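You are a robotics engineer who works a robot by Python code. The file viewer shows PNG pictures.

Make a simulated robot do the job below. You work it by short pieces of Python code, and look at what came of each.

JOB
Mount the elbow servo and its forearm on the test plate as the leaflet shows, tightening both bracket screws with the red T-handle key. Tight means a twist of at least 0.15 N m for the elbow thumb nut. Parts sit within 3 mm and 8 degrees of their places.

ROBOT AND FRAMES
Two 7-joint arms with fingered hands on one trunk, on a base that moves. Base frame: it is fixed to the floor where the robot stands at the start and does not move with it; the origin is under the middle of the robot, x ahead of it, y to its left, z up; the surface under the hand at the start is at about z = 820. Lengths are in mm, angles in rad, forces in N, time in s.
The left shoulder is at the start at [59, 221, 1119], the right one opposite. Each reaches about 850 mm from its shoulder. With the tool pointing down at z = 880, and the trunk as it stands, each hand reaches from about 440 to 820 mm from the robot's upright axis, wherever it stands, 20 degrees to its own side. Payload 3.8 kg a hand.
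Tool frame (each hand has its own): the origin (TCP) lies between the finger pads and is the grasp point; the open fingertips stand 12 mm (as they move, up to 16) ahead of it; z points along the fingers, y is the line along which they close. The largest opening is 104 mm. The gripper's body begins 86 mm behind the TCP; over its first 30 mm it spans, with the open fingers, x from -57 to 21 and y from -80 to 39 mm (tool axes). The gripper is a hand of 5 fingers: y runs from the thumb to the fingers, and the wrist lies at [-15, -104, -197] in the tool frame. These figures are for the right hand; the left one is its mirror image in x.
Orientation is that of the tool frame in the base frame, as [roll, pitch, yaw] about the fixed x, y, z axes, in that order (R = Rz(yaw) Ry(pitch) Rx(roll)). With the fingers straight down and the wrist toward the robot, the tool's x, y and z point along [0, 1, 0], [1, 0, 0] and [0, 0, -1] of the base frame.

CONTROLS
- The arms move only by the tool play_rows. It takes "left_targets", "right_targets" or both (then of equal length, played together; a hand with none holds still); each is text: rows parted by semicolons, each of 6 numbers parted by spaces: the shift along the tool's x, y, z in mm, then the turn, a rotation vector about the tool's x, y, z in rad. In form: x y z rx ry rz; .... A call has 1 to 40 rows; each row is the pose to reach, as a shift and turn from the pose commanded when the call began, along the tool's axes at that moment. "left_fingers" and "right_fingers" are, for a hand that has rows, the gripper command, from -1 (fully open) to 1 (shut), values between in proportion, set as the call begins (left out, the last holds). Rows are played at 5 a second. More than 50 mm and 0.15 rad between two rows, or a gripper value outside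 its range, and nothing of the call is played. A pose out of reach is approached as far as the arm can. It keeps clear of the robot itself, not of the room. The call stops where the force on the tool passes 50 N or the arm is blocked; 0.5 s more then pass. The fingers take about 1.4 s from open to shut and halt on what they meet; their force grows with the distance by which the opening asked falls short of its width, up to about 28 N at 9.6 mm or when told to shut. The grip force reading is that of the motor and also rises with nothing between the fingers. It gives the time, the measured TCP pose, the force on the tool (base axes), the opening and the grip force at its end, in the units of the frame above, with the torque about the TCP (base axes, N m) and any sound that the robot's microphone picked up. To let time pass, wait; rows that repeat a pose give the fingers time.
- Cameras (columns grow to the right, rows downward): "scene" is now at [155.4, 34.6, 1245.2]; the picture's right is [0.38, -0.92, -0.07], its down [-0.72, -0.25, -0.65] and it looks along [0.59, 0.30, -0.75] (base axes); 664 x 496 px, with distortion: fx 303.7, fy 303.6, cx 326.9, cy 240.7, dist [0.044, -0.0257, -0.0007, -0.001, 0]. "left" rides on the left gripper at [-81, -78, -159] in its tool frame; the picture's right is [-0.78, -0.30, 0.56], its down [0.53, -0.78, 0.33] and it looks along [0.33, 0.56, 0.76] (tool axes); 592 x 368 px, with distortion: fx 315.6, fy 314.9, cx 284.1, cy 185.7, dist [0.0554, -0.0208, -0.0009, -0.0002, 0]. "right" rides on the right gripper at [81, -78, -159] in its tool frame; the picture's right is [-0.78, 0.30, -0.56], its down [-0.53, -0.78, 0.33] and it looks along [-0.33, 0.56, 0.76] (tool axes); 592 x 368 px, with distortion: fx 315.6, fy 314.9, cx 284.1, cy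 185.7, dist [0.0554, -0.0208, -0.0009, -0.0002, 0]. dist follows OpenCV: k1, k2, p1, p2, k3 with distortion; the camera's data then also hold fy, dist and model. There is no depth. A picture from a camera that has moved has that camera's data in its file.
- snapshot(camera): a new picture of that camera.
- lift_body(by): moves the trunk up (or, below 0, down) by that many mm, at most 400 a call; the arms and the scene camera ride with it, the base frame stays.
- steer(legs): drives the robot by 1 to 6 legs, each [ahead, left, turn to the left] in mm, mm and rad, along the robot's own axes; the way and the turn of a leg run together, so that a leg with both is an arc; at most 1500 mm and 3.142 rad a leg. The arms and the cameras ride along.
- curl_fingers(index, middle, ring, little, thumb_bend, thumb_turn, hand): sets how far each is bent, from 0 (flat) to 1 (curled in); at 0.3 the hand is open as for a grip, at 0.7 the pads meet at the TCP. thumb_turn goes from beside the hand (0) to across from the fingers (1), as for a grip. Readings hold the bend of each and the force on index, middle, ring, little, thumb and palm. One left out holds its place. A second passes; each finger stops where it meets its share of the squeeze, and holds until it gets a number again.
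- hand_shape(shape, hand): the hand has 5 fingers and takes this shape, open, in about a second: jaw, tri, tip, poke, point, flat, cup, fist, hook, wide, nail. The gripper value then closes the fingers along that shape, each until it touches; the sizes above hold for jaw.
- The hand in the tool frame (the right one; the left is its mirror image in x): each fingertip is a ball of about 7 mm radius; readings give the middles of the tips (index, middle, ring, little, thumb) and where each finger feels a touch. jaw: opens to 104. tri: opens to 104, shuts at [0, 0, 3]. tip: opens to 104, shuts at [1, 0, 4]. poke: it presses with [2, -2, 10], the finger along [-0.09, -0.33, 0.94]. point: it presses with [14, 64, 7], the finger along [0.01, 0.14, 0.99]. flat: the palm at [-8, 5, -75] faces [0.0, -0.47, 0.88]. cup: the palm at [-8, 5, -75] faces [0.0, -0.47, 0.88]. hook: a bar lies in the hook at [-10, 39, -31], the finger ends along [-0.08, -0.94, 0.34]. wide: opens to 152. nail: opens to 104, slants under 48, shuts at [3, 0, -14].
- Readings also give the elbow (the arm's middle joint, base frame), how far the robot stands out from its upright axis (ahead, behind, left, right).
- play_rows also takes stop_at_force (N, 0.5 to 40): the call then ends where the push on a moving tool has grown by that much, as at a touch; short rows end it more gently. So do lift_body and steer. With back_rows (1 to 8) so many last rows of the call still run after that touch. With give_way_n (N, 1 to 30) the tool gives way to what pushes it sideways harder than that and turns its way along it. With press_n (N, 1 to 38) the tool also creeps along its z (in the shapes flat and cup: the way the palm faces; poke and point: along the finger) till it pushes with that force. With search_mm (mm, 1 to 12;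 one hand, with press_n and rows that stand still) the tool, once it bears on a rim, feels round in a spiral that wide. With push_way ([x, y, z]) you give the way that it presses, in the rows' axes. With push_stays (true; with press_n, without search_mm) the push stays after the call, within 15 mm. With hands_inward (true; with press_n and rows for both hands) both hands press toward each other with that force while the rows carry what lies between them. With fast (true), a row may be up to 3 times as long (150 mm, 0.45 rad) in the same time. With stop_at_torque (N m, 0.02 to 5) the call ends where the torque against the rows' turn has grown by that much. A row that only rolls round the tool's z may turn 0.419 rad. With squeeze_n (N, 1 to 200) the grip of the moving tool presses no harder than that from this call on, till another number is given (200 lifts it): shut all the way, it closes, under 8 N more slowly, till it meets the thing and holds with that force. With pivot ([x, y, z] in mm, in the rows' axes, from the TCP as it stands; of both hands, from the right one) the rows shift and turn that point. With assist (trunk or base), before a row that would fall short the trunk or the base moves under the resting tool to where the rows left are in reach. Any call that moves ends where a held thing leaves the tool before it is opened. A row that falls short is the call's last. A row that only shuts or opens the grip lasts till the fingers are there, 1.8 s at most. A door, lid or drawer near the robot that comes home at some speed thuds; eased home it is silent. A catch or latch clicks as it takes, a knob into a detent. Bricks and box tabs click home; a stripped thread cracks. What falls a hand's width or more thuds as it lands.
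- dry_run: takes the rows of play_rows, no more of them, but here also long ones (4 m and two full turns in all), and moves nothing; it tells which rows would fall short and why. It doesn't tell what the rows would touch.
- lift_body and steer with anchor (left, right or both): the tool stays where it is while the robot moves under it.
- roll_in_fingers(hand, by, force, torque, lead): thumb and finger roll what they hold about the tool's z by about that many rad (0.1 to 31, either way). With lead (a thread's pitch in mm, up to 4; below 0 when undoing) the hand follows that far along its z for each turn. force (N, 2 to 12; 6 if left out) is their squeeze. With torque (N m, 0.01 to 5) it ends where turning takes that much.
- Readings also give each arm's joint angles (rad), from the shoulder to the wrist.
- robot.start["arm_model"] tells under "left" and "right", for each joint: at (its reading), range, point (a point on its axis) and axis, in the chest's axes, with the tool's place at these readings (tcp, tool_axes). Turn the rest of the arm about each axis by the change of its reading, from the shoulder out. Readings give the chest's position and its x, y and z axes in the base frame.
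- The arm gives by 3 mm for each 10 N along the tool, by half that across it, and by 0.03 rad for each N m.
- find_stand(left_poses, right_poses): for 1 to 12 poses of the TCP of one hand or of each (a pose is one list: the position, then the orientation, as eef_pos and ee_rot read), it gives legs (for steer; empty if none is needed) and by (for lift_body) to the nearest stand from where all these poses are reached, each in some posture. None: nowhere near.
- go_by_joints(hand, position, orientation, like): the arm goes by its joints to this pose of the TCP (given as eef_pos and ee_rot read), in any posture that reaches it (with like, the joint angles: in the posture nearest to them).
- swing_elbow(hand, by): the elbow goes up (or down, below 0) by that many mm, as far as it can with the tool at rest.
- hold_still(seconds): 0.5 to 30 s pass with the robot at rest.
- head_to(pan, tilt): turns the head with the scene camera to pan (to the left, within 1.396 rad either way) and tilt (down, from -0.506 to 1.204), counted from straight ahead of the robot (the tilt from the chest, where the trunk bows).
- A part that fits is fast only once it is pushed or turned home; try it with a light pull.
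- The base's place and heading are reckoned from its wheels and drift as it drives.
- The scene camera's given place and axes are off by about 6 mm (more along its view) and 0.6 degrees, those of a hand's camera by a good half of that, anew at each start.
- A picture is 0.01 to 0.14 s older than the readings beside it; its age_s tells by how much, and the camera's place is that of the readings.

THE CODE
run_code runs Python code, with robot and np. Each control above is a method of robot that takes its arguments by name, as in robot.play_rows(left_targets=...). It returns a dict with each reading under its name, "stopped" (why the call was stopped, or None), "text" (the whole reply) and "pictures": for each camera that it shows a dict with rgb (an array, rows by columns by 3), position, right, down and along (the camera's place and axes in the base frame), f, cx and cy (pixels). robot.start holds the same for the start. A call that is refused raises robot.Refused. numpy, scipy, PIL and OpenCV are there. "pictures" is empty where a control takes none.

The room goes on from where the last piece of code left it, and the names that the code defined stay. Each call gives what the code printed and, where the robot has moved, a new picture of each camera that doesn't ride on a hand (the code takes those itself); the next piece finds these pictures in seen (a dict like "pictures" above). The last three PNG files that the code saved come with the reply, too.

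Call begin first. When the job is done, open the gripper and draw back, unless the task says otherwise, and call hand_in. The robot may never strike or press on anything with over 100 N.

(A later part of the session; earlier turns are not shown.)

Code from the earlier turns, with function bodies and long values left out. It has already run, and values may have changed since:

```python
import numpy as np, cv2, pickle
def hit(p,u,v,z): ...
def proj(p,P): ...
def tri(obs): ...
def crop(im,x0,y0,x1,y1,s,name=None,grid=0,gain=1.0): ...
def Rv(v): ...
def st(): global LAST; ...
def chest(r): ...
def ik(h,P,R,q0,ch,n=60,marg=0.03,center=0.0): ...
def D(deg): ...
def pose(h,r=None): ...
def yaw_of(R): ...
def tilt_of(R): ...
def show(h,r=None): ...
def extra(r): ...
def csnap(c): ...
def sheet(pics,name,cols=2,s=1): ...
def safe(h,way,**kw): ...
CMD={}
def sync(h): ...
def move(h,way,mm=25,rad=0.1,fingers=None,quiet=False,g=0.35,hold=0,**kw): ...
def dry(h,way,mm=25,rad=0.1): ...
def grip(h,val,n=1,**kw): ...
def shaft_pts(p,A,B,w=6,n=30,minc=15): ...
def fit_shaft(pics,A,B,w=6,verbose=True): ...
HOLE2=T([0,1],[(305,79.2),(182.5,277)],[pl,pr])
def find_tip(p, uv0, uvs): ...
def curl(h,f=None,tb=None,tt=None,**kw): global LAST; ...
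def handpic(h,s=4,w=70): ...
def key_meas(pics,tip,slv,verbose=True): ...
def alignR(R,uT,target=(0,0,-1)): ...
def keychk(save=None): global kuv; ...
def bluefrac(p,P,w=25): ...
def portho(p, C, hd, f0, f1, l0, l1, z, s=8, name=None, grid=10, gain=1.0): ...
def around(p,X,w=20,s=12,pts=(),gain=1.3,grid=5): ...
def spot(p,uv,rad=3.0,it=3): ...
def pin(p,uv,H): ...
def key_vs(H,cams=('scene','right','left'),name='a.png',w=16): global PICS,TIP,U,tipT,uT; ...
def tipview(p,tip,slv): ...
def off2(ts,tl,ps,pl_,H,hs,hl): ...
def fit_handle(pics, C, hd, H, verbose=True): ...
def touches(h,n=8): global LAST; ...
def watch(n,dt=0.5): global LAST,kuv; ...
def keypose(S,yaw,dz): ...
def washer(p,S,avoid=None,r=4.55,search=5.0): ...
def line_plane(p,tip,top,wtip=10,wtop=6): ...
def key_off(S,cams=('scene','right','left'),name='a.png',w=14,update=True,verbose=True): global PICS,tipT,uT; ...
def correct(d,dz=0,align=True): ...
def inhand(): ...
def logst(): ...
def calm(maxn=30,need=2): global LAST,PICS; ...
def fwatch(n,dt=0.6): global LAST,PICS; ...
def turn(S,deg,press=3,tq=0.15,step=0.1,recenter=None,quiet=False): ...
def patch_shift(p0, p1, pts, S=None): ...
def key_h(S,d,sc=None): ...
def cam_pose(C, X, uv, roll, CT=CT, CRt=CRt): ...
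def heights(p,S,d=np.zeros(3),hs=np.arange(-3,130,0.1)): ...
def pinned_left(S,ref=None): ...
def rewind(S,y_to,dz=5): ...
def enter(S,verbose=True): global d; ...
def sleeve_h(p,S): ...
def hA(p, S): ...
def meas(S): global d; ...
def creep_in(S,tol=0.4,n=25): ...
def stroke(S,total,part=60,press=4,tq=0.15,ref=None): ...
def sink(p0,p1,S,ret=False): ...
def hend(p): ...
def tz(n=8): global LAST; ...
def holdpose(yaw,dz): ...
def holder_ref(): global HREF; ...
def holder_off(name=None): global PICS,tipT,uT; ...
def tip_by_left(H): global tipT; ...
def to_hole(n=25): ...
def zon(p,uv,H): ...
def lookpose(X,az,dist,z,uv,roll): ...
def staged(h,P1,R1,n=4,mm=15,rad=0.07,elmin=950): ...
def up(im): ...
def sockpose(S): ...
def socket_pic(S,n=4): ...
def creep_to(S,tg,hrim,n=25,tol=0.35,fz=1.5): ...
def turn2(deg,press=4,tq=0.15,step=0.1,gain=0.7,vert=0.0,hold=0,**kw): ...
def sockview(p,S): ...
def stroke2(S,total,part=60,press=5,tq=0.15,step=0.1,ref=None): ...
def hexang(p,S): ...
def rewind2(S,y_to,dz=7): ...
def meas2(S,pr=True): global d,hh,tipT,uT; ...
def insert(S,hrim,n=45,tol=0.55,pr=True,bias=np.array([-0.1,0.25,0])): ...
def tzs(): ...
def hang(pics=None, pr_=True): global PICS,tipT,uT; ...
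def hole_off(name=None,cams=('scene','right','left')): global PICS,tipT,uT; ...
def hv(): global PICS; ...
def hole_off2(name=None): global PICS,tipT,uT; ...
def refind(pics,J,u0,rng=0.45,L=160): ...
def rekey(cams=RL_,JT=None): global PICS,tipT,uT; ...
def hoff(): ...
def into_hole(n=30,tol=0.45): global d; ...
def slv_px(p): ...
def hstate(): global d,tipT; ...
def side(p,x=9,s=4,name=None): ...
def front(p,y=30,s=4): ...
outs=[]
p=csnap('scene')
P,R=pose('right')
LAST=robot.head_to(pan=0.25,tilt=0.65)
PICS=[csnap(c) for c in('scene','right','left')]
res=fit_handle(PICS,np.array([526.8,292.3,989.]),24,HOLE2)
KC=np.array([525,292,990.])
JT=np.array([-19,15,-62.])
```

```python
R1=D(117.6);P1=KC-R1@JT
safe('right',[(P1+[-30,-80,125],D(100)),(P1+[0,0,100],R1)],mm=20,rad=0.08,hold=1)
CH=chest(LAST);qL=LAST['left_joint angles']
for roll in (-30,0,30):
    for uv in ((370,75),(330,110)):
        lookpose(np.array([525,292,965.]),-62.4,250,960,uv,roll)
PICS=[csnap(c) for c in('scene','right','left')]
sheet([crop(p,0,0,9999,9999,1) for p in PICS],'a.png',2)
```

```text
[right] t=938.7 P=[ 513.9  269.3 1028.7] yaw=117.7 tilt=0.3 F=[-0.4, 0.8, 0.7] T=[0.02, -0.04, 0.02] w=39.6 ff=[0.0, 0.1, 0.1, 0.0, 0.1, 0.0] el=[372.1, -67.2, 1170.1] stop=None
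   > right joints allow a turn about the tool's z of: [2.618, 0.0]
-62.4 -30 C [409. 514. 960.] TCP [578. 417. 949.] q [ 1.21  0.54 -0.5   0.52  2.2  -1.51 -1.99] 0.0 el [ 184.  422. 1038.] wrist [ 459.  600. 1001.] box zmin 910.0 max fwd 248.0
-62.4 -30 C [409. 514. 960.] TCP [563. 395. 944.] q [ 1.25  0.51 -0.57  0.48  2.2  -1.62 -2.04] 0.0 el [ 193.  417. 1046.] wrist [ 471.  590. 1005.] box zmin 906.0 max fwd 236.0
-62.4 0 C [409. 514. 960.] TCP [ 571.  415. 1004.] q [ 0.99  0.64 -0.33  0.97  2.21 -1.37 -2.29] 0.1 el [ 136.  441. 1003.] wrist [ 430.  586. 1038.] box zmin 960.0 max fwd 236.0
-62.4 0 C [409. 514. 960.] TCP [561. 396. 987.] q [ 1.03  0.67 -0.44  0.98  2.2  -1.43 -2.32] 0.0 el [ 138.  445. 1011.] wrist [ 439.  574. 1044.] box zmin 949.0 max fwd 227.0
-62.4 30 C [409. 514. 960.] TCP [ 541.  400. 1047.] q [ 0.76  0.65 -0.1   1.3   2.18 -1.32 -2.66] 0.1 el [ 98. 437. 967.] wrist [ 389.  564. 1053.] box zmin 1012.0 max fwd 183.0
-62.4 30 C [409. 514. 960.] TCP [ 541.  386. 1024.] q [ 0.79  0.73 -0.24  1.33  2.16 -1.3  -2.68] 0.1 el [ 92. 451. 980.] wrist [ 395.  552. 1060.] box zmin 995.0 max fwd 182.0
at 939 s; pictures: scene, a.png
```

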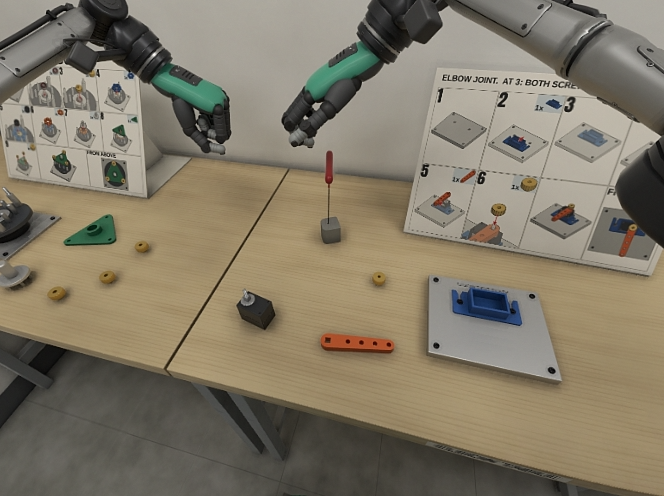

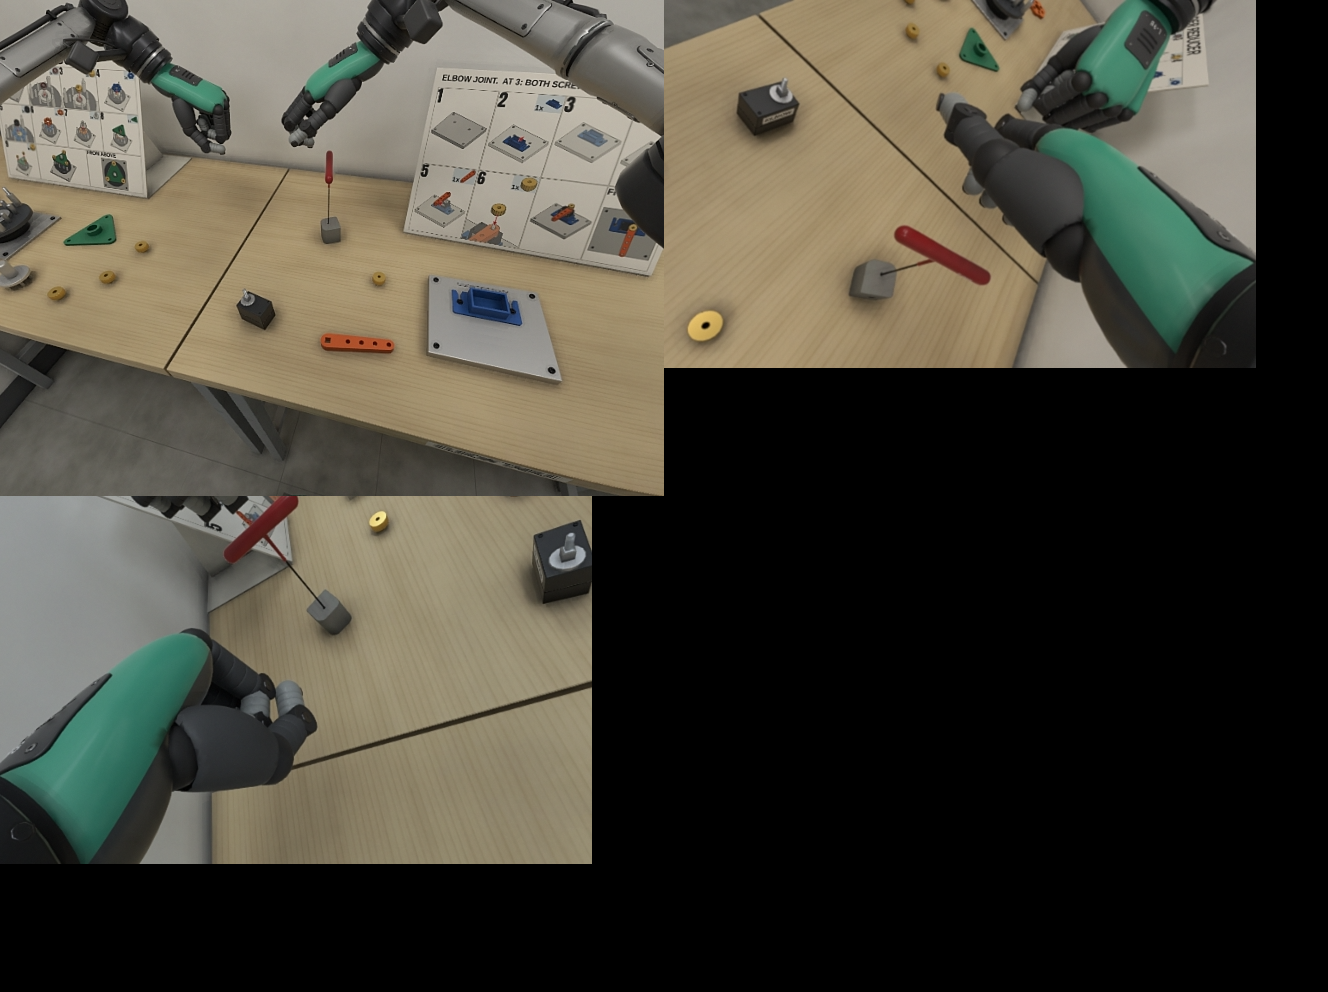

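```python
print('other leaflet corner',hit(PICS[0],147,196,820))
LV2=lookpose(np.array([525,292,965.]),-62.4,250,960,(370,75),0)
sync('left');staged('left',*LV2,n=3,elmin=950)
PICS=[csnap(c) for c in('scene','right','left')]
res=fit_handle(PICS,np.array([525,292,990.]),27,HOLE2);KC,RK,E1,E2=res
P,R=pose('right');print('tool',R.T@(KC-P),R.T@RK[:,0],R.T@RK[:,2])
sheet([around(p,KC,70,4,pts=[KC,E1,E2],grid=0) for p in PICS],'a.png',3)
```

```text
other leaflet corner [445.602 743.575 820.   ]
-62.4 0 C [409. 514. 960.] TCP [ 571.  415. 1004.] q [ 0.99  0.64 -0.33  0.97  2.21 -1.37 -2.29] 0.1 el [ 136.  441. 1003.] wrist [ 430.  586. 1038.] box zmin 960.0 max fwd 236.0
   [502.8, 460.4, 994.3] el [96.3, 500.1, 1109.1] [1.456, 1.025, -1.105, 1.176, 2.187, -1.286, -1.515] None
   [536.9, 438.9, 998.5] el [90.0, 495.3, 1073.8] [1.244, 0.99, -0.922, 1.162, 2.414, -1.164, -1.951] None
   [570.8, 414.8, 1004.2] el [122.0, 464.6, 1029.2] [1.093, 0.789, -0.684, 0.981, 2.539, -1.257, -2.402] None
handle [518.938 295.922 987.118] 28.0 [0, 88, 252] 0.64
tool [-16.502  20.692  41.769] [-1.     0.009 -0.029] [-0.029 -0.072  0.997]
at 945 s; pictures: scene, a.png
```

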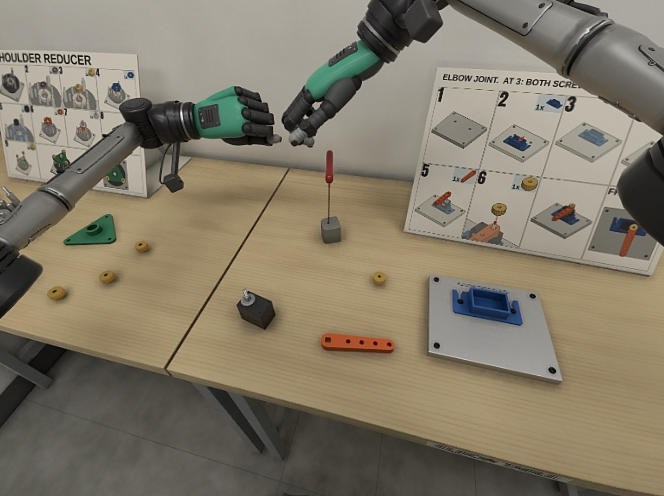

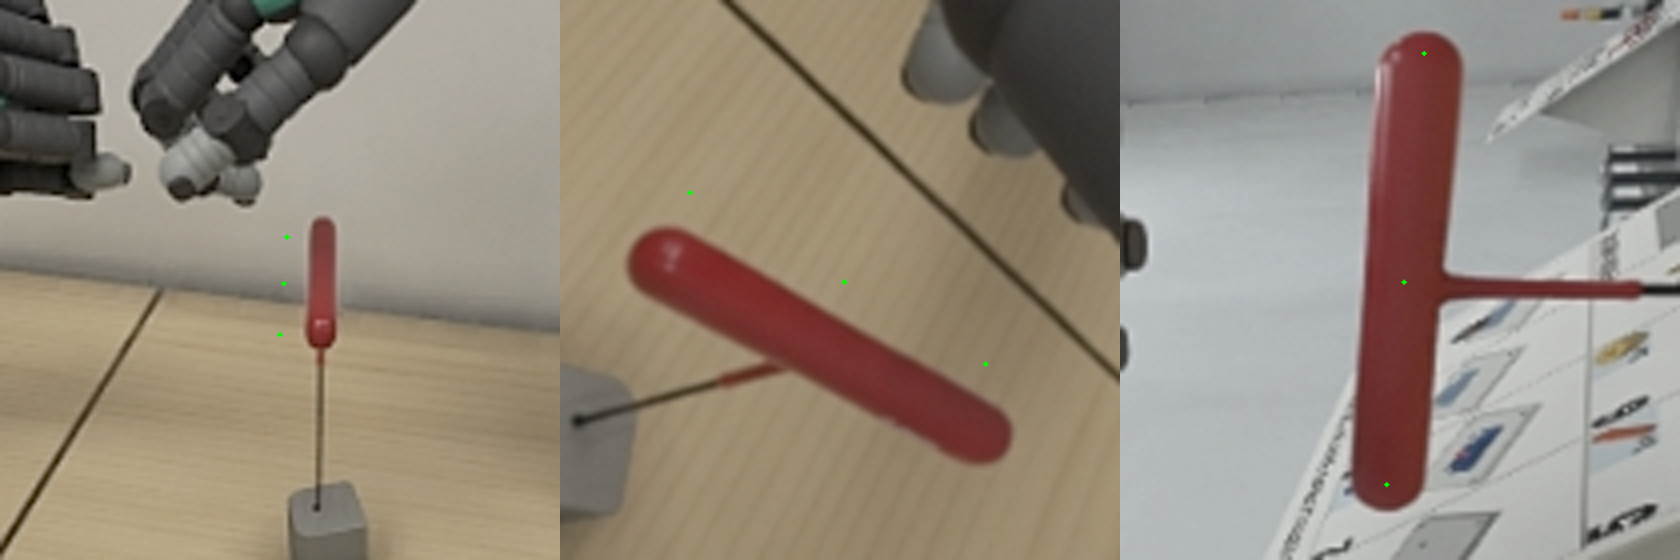

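```python
def uncrop(p,X,w,s,x,y):
    uv=proj(p,X)[0];return (p,max(0,int(uv[0]-w))+(x+0.5)/s-0.5,max(0,int(uv[1]-w))+(y+0.5)/s-0.5)
ps,pr,pl=PICS
A,e=tri([uncrop(ps,KC,70,4,321,331),uncrop(pr,KC,70,4,108,265),uncrop(pl,KC,70,4,306,67)]);print(A,e)
B,e=tri([uncrop(ps,KC,70,4,322,230),uncrop(pr,KC,70,4,420,433),uncrop(pl,KC,70,4,270,478)]);print(B,e)
res=fit_handle(PICS,(A+B)/2,np.degrees(np.arctan2(*(B-A)[[1,0]])),HOLE2);KC,RK,E1,E2=res
print('tool',R.T@(KC-P),R.T@RK[:,0],R.T@RK[:,2])
sheet([around(p,KC,70,4,pts=[KC,E1,E2],grid=0) for p in PICS],'a.png',3)
```

```text
[495.341 265.378 987.425] [0.57, 0.95, 0.63]
[558.234 299.958 989.981] [0.57, 0.55, 0.74]
handle [526.383 283.159 988.639] 28.9 [48, 205, 251] 0.61
tool [-17.177   5.936  40.211] [-0.999  0.021 -0.025] [-0.024  0.044  0.999]
at 945 s; pictures: a.png
```

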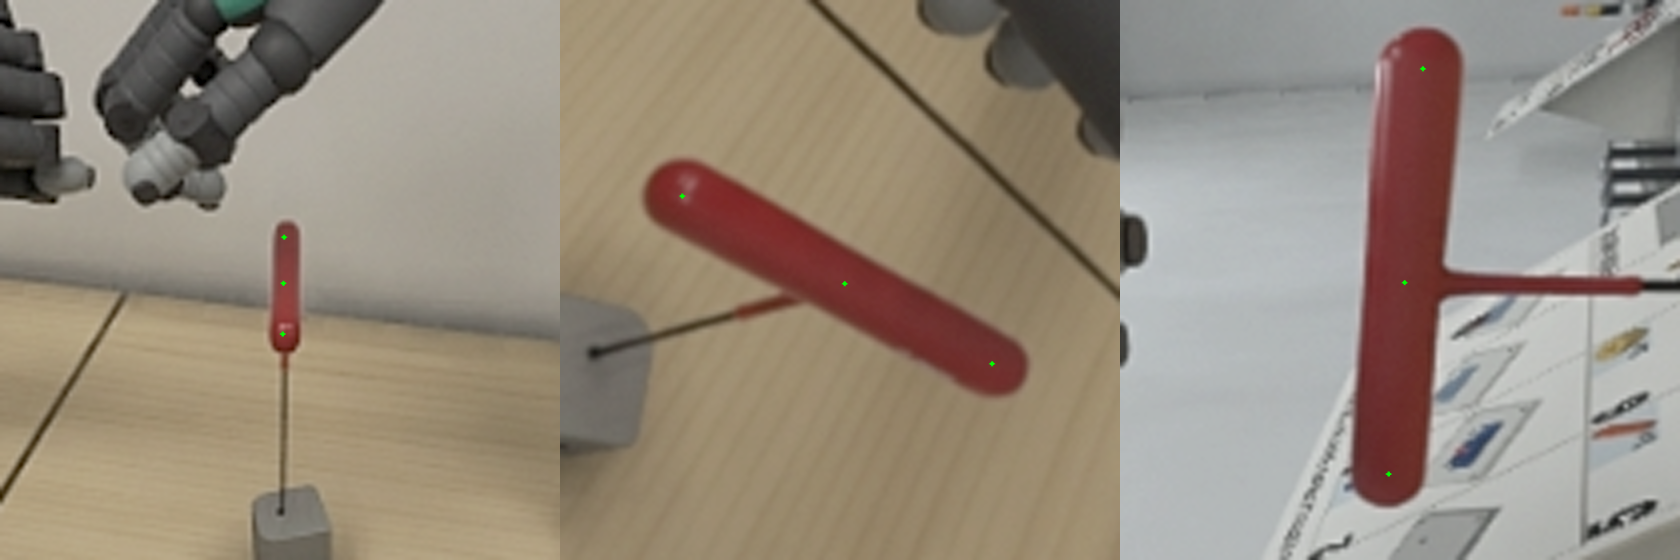

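```python
Rg=RK@np.diag([-1,-1,1.]);Rg=Rv(0.5*np.cross(Rg[:,2],[0,0,-1.]))@Rg;JT=np.array([-18.8,14.5,-62.]);Pg=KC-Rg@JT;print(Pg,yaw_of(Rg),tilt_of(Rg))
sync('right')
safe('right',[(Pg-Rg[:,2]*85,Rg)],mm=10,rad=0.05)
safe('right',[(Pg-Rg[:,2]*20,Rg)],mm=5,stop_at_force=2.5,hold=1)
P,R=pose('right');print('key in tool',R.T@(KC-P),LAST['right_fingertips'])
PICS=[csnap(c) for c in('scene','right','left')]
sheet([around(PICS[0],KC,55,5,grid=0),around(PICS[1],KC-[0,0,20],80,3.5,grid=0),up(around(PICS[2],KC,80,3.5,grid=0))],'a.png',3)
```

```text
[516.966 263.037 926.077] 118.91675850348622 1.5267271708558356
[right] t=946.0 P=[ 516.4  259.8 1010.7] yaw=119.0 tilt=1.4 F=[0.0, 0.2, -0.3] T=[-0.02, 0.01, 0.02] w=39.6 ff=[0.0, 0.1, 0.0, 0.0, 0.0, 0.0] el=[380.7, -86.8, 1157.6] stop=None
   > right joints allow a turn about the tool's z of: [2.793, -0.175]
[right] t=949.1 P=[517.6 262.2 945.9] yaw=119.0 tilt=1.4 F=[-0.3, -0.8, 0.0] T=[0.0, 0.01, -0.02] w=39.6 ff=[0.0, 0.0, 0.1, 0.0, 0.0, 0.0] el=[383.1, -86.3, 1130.0] stop=None
   > right joints allow a turn about the tool's z of: [2.793, -0.175]
key in tool [-18.361  14.98  -42.209] [[7.4, 32.8, -15.7], [-9.2, 35.9, -11.5], [-28.6, 30.7, -15.5], [-46.2, 21.0, -30.9], [48.7, 48.5, -41.1]]
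at 949 s; pictures: scene, a.png
```

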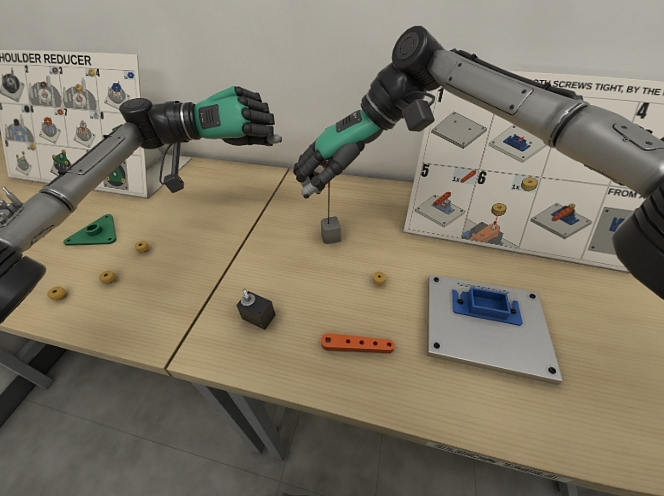

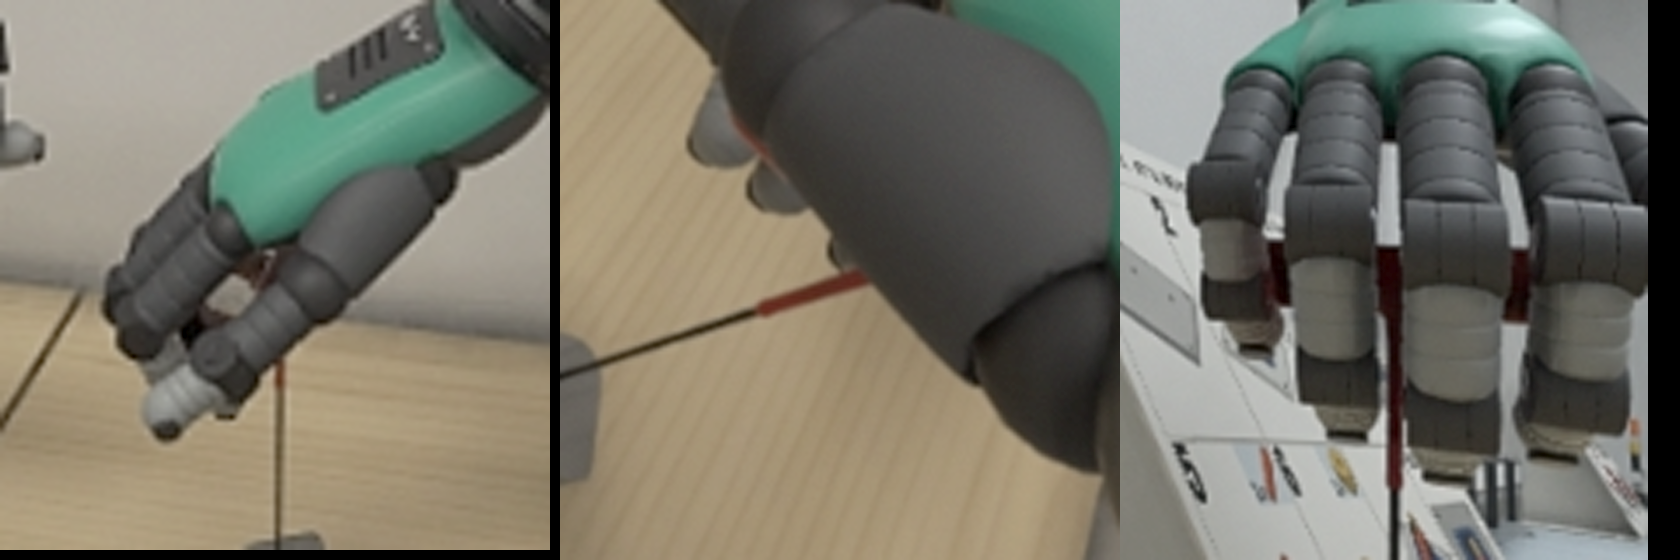

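```python
def gview(name='a.png'):
    global PICS
    PICS=[csnap(c) for c in('scene','right','left')]
    sheet([around(PICS[0],KC-[0,0,50],80,3.5,grid=0),around(PICS[1],KC-[0,0,50],80,3.5,grid=0),up(around(PICS[2],KC-[0,0,10],80,3.5,grid=0))],name,3)
r=move('right',[(Pg+Rg[:,2]*6,Rg)],mm=1.5,stop_at_force=2.0)
st();show('right');extra(LAST)
P,R=pose('right');print('key in tool',R.T@(KC-P));gview()
```

```text
[right] t=953.1 P=[518.2 262.2 922.6] yaw=119.0 tilt=1.4 F=[-0.7, 0.5, 1.6] T=[0.1, 0.03, 0.0] w=39.6 ff=[0.4, 0.0, 0.0, 0.0, 0.0, 1.3] el=[381.3, -87.5, 1120.4] stop=stopped in row 17 (right hand): the force on the tool changed by as much as was asked; the commanded pose now lies on the row's line, as far along as the tool got
   > right_touch: [[12.2, 23.2, -71.3], -, -, -, -]
   > right joints allow a turn about the tool's z of: [2.793, -0.175]
   > stopped in row 17 (right hand): the force on the tool changed by as much as was asked; the commanded pose now lies on the row's line, as far along as the tool got
[right] t=953.6 P=[518.3 262.2 922.6] yaw=119.0 tilt=1.4 F=[0.1, 0.1, 1.4] T=[0.01, -0.03, -0.03] w=39.6 ff=[0.4, 0.0, 0.0, 0.0, 0.0, 1.3] el=[381.3, -87.5, 1120.4] stop=None
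   > left_mean force: [-0.17, -0.31, -0.08]
   > right_mean force: [-0.26, -0.25, 1.51]
   > right_touch: [[11.4, 23.7, -71.3], -, -, -, -]
key in tool [-18.029  15.823 -65.501]
at 954 s; pictures: scene, a.png
```

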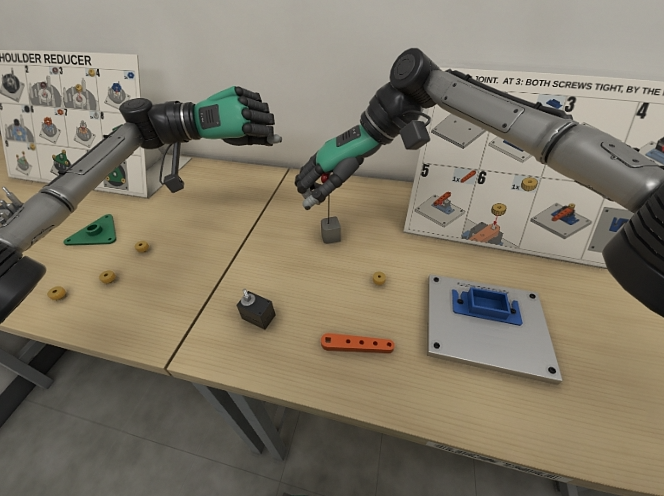

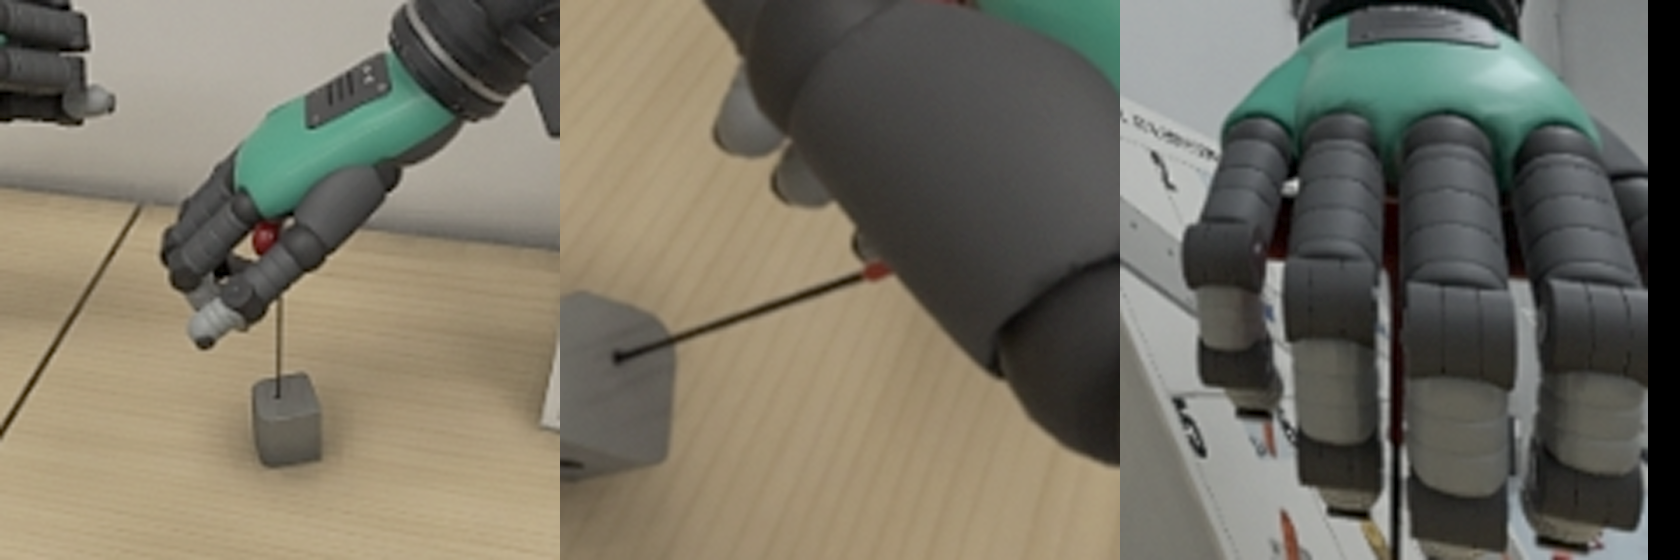

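```python
outs=[]
for v in (-0.7,-0.45,-0.2,0.05):
    r=grip('right',v,2,quiet=True,squeeze_n=12);print(v,LAST['right_fingertips'][:4],LAST['right_finger forces'],LAST['right_force'],LAST.get('right_touch'),r['stopped'])
    PICS=[csnap(c) for c in('scene','left')];outs+=[around(PICS[0],KC-[0,0,60],60,3.5,grid=0),up(around(PICS[1],KC-[0,0,20],60,3.5,grid=0))]
    if max(LAST['right_finger forces'][1:3])>1.5: break
sheet(outs,'a.png',4)
```

```text
-0.7 [[8.1, 23.0, -23.1], [-9.6, 25.8, -17.5], [-27.8, 19.4, -21.7], [-46.0, 13.2, -35.5]] [0.5, 0.1, 0.1, 0.0, 0.0, 1.3] [0.8, -0.4, 2.2] [[12.0, 24.6, -70.1], None, None, None, None] None
-0.45 [[7.4, 19.3, -26.3], [-9.3, 19.6, -20.2], [-27.4, 15.1, -24.4], [-45.5, 10.0, -38.7]] [0.5, 0.0, 0.0, 0.0, 0.0, 1.3] [-0.9, 0.5, 1.2] [[11.4, 25.4, -69.7], None, None, None, None] None
-0.2 [[7.7, 15.0, -29.9], [-9.9, 16.2, -24.7], [-26.6, 10.7, -29.1], [-45.3, 6.8, -41.9]] [0.7, 0.1, 0.1, 0.0, 0.0, 1.3] [0.3, 0.2, 1.2] [[11.3, 25.2, -69.6], None, None, None, None] None
0.05 [[6.9, 12.2, -34.4], [-9.4, 12.5, -29.1], [-26.9, 7.5, -32.9], [-44.7, 5.5, -44.5]] [0.7, 0.1, 0.0, 0.1, 0.2, 1.3] [-0.1, 0.1, 1.7] [[10.0, 24.0, -69.5], None, None, None, None] None
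at 957 s; pictures: scene, a.png
```

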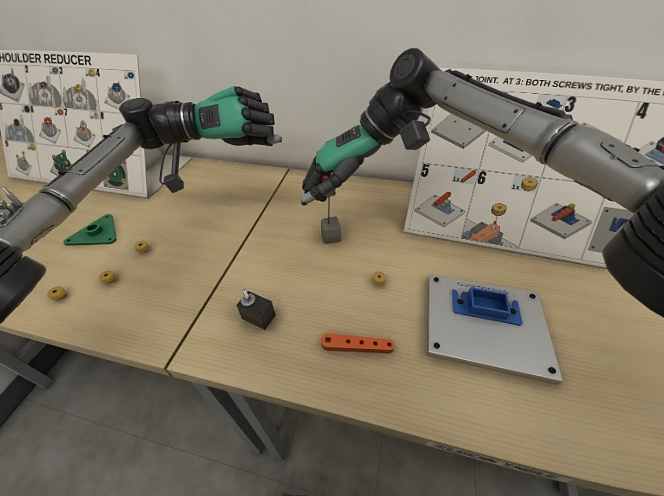

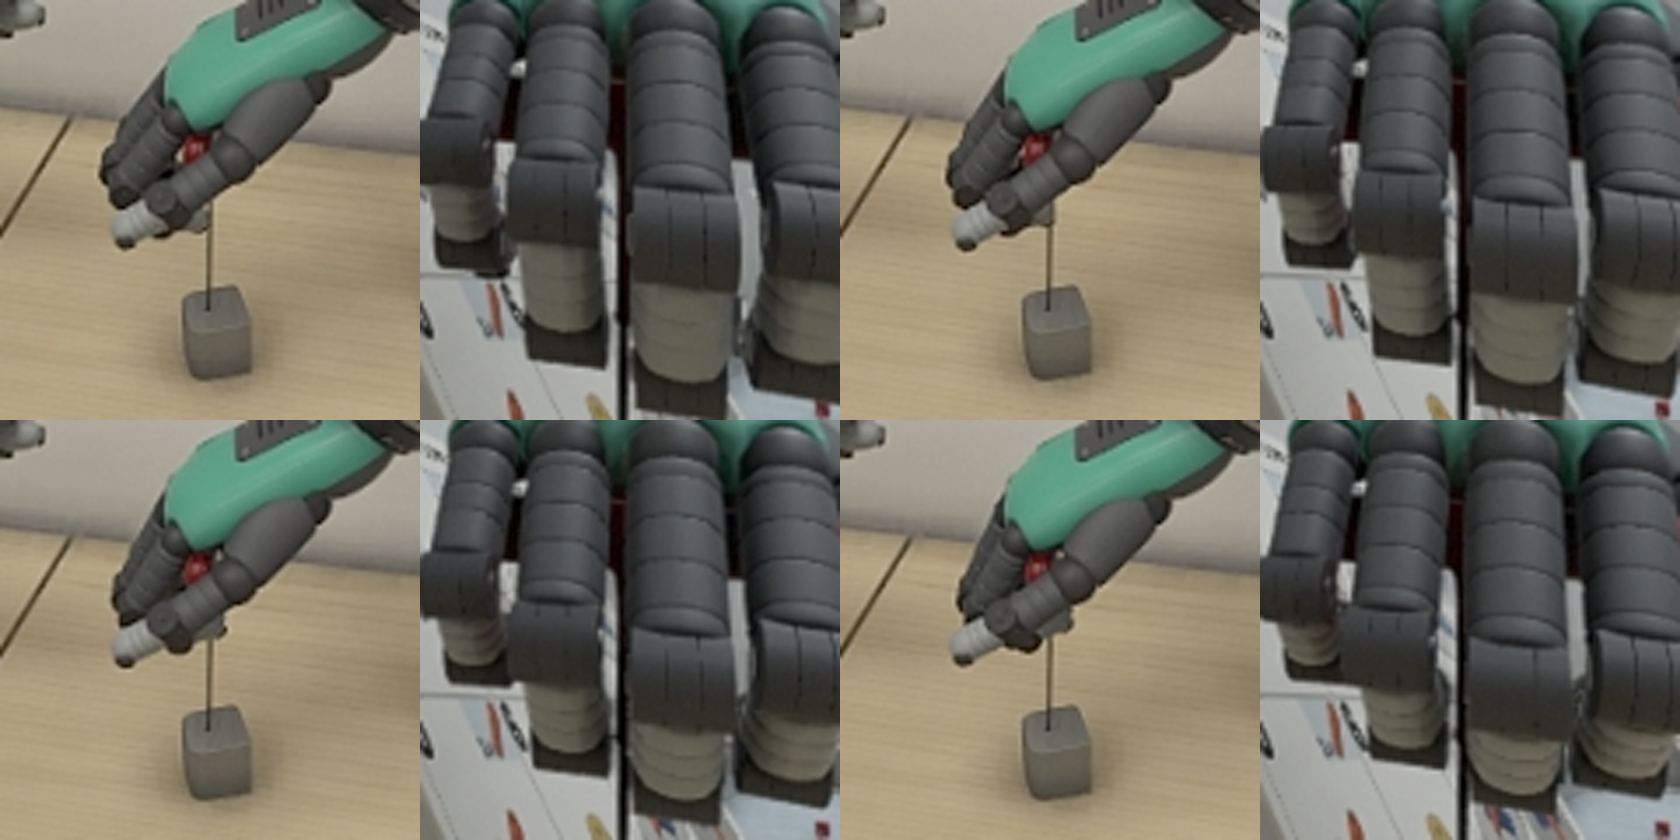

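```python
outs=[]
for v in (0.35,0.6,0.8,1.0):
    r=grip('right',v,3,quiet=True,squeeze_n=20);print(v,LAST['right_fingertips'],LAST['right_finger forces'],LAST['right_force'],LAST.get('right_touch'),r['stopped'])
    PICS=[csnap(c) for c in('scene','left')];outs+=[around(PICS[0],KC-[0,0,60],60,3.5,grid=0),up(around(PICS[1],KC-[0,0,20],60,3.5,grid=0))]
sheet(outs,'a.png',4)
```

```text
0.35 [[7.0, 10.0, -36.1], [-10.6, 9.7, -32.8], [-28.1, 7.3, -37.1], [-44.4, 4.6, -46.1], [39.8, 52.6, -43.6]] [0.7, 0.1, 0.0, 0.0, 0.3, 1.3] [-0.2, 1.0, 0.9] [[11.1, 23.6, -70.7], None, None, None, None] None
0.6 [[6.7, 6.9, -38.8], [-9.7, 7.2, -37.2], [-26.8, 4.7, -39.1], [-45.2, 3.1, -47.7], [39.8, 52.6, -43.6]] [0.5, 0.0, 0.8, 0.0, 0.4, 1.1] [0.9, -0.1, 1.0] [[11.9, 23.1, -69.0], None, [-19.9, 13.8, -27.7], None, [24.0, 17.2, -65.2]] None
0.8 [[6.8, 5.2, -45.3], [-10.5, 3.8, -41.9], [-27.1, 2.1, -41.8], [-44.4, 3.0, -48.7], [39.8, 52.6, -43.6]] [0.7, 0.4, 0.8, 0.1, 0.4, 1.4] [0.0, 0.8, 1.0] [[12.1, 22.8, -69.6], [-17.2, 12.5, -26.8], [-20.1, 11.7, -28.6], None, [24.0, 17.1, -65.5]] None
1.0 [[6.8, 5.2, -49.5], [-9.8, 3.7, -49.7], [-27.3, -0.7, -44.7], [-44.4, 3.0, -48.7], [39.8, 52.6, -43.6]] [0.6, 1.0, 1.0, 0.0, 0.4, 1.6] [0.5, 0.2, 0.3] [[13.5, 21.9, -67.6], [-16.7, 8.8, -31.9], [-20.4, 8.9, -30.4], None, [23.8, 16.7, -64.4]] None
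at 962 s; pictures: scene, a.png
```

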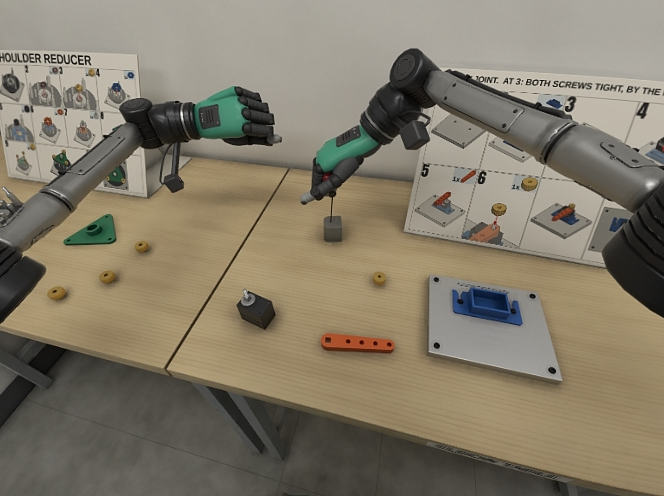

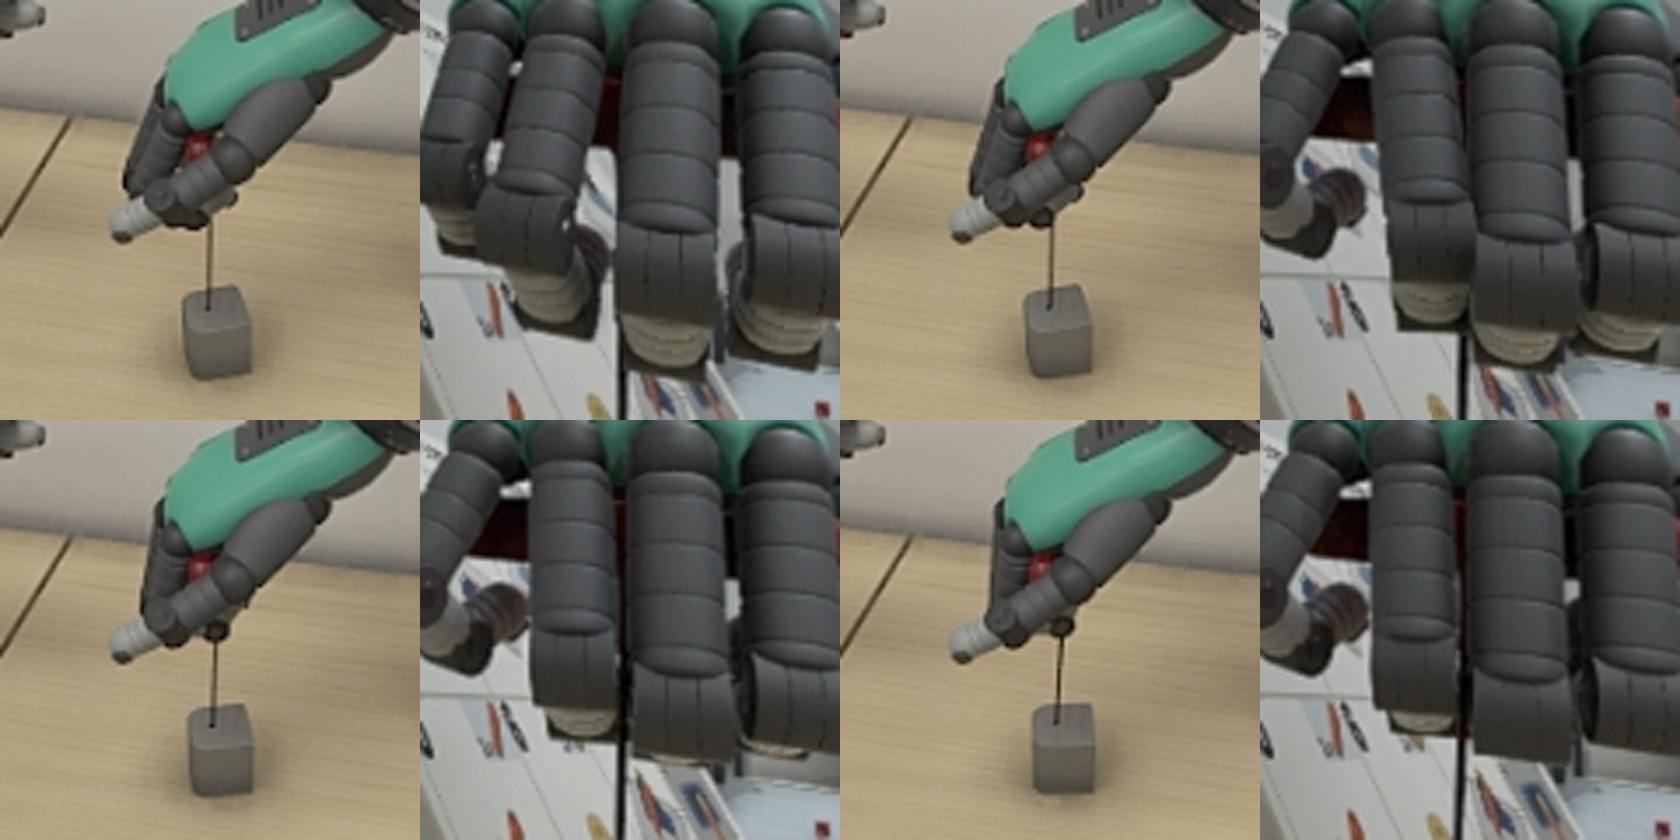

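```python
sync('right');P,R=CMD['right']
r=move('right',[(P+R@[0,5,-0.5],None)],mm=2,hold=4)
print(LAST['right_fingertips'],LAST['right_bend'])
outs=[]
for k in range(2):
    LAST=robot.hold_still(seconds=1.5);print(LAST['right_fingertips'],LAST['right_finger forces'],LAST['right_mean force'],LAST.get('right_touch'),LAST['right_gripper_force'])
    PICS=[csnap(c) for c in('scene','left','right')];outs+=[around(PICS[0],KC-[0,0,60],60,4,grid=0),up(around(PICS[1],KC-[0,0,20],60,4,grid=0)),around(PICS[2],KC-[0,0,90],80,3,grid=0)]
sheet(outs,'a.png',3)
```

```text
[right] t=963.7 P=[514.3 267.7 923.5] yaw=119.0 tilt=1.4 F=[-0.1, 0.3, 0.0] T=[0.02, 0.01, 0.0] w=5.7 ff=[1.3, 1.7, 1.2, 0.0, 0.3, 1.6] el=[383.4, -87.5, 1116.1] stop=None
   > left_mean force: [-0.03, 0.12, -0.46]
   > right_mean force: [-0.11, 0.19, -0.34]
   > right_touch: [[13.1, 22.1, -66.2], [-12.0, 5.3, -57.5], [-21.5, 5.7, -33.5], -, [24.1, 15.6, -65.2]]
   > right joints allow a turn about the tool's z of: [2.793, -0.175]
[[7.2, 4.8, -54.6], [-10.1, 3.0, -54.3], [-28.0, -0.7, -48.0], [-44.4, 3.0, -48.7], [39.8, 52.6, -43.6]] [0.97, 0.97, 0.9, 0.84, 0.82, 0.13]
[[8.0, 4.3, -56.4], [-9.5, 2.8, -55.1], [-27.3, -0.8, -50.6], [-44.4, 3.0, -48.7], [39.8, 52.6, -43.6]] [1.5, 2.3, 1.5, 0.0, 0.7, 2.6] [-0.16, 0.16, 0.12] [[12.2, 22.6, -66.4], [-10.7, 3.9, -60.3], [-21.3, 5.3, -34.4], None, [23.9, 16.0, -64.5]] 13.6
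[[7.6, 2.8, -58.7], [-9.8, 2.0, -56.3], [-27.7, 1.0, -53.7], [-44.4, 3.0, -48.7], [39.8, 52.6, -43.6]] [2.2, 3.3, 0.9, 0.0, 0.8, 3.6] [-0.04, 0.06, -0.02] [[12.5, 20.8, -66.3], [-10.2, 4.6, -60.2], [-20.6, 4.7, -37.3], None, [23.5, 16.0, -65.3]] 13.8
at 967 s; pictures: scene, a.png
```

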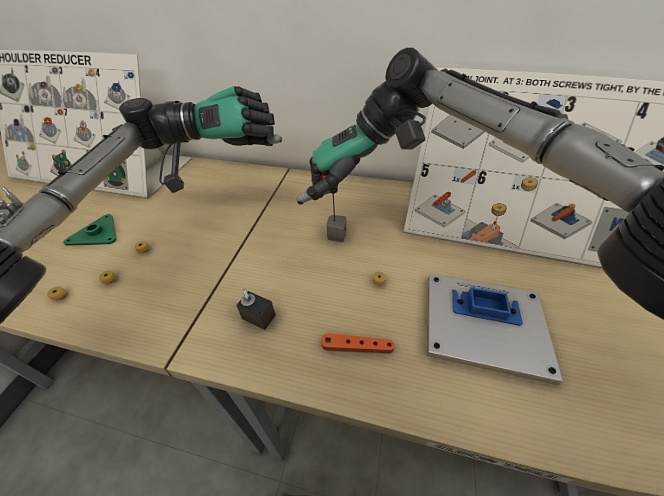

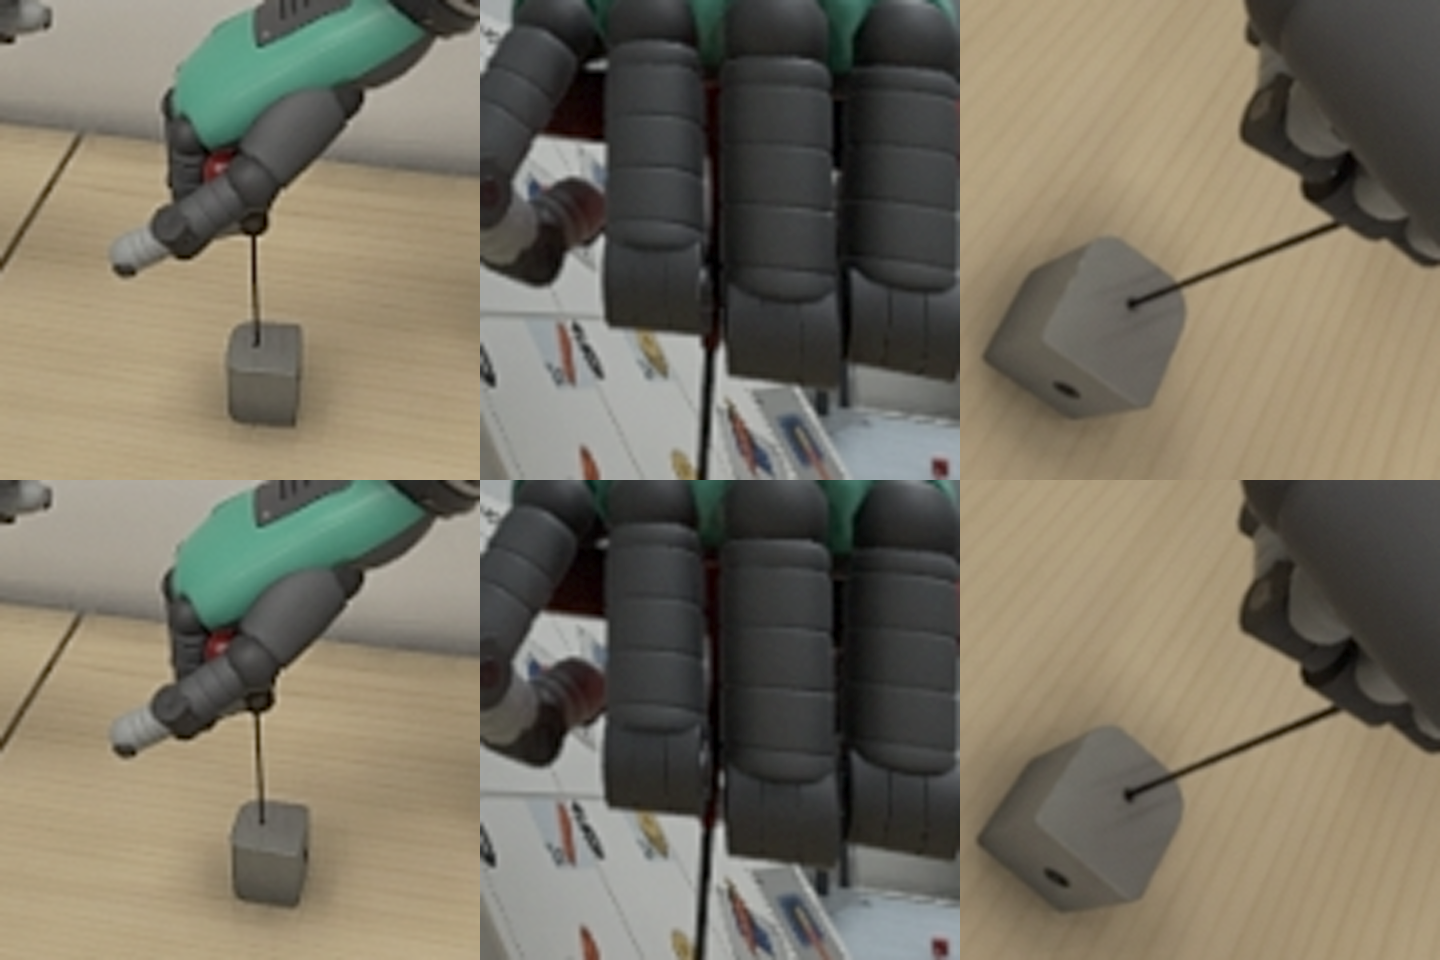

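```python
r=grip('right',1,5,quiet=True,squeeze_n=200)
for k in range(3):
    LAST=robot.hold_still(seconds=1.5);print(LAST['right_fingertips'],LAST['right_finger forces'],LAST['right_mean force'],LAST.get('right_touch'),LAST['right_gripper_force'])
P,R=pose('right');PICS=[csnap(c) for c in('scene','right','left')]
A,B=fit_shaft(PICS,P+R@[-20,3,-15],P+R@[-22,-5,55],w=8);u=(B-A)/np.linalg.norm(B-A);print('dir world',u,'tool',R.T@u,R.T@(A-P))
sheet([around(p,B,60,4.5,pts=[A,B],grid=0) for p in PICS],'a.png',3)
```

```text
[[8.0, 0.2, -63.3], [-9.4, -0.2, -60.5], [-26.8, -0.1, -59.9], [-44.5, 3.5, -56.9], [49.6, 49.5, -42.3]] [6.2, 5.5, 5.5, 0.0, 2.5, 11.4] [-0.11, 0.08, -0.16] [[12.0, 19.1, -65.5], [-9.9, 2.2, -63.9], [-26.8, 0.5, -64.5], None, [22.0, 11.6, -68.8]] 19.0
[[8.0, 0.2, -63.3], [-9.4, -0.2, -60.5], [-26.8, -0.1, -59.9], [-45.0, 3.3, -59.3], [50.1, 48.3, -42.4]] [5.8, 5.7, 5.2, 0.0, 0.7, 11.2] [-0.28, 0.25, 0.07] [[12.1, 18.7, -65.9], [-10.2, 2.7, -63.6], [-27.5, 0.9, -65.8], None, [22.6, 10.8, -69.2]] 19.2
[[8.0, 0.2, -63.3], [-9.4, -0.2, -60.5], [-26.8, -0.1, -59.9], [-45.1, 2.9, -63.0], [50.1, 48.3, -42.4]] [5.9, 5.5, 5.2, 1.5, 0.7, 12.0] [-0.22, -0.01, -0.03] [[11.9, 19.0, -66.3], [-9.7, 2.8, -63.8], [-26.7, 0.7, -64.7], [-40.7, -1.5, -67.5], [21.8, 11.9, -69.7]] 19.0
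shaft [30, 30, 30] [535.853 272.642 938.761] [547.346 266.615 868.628] res 0.15
dir world [ 0.161 -0.085 -0.983] tool [-0.09  -0.173  0.981] [-21.483  -5.859 -15.176]
at 973 s; pictures: scene, a.png
```

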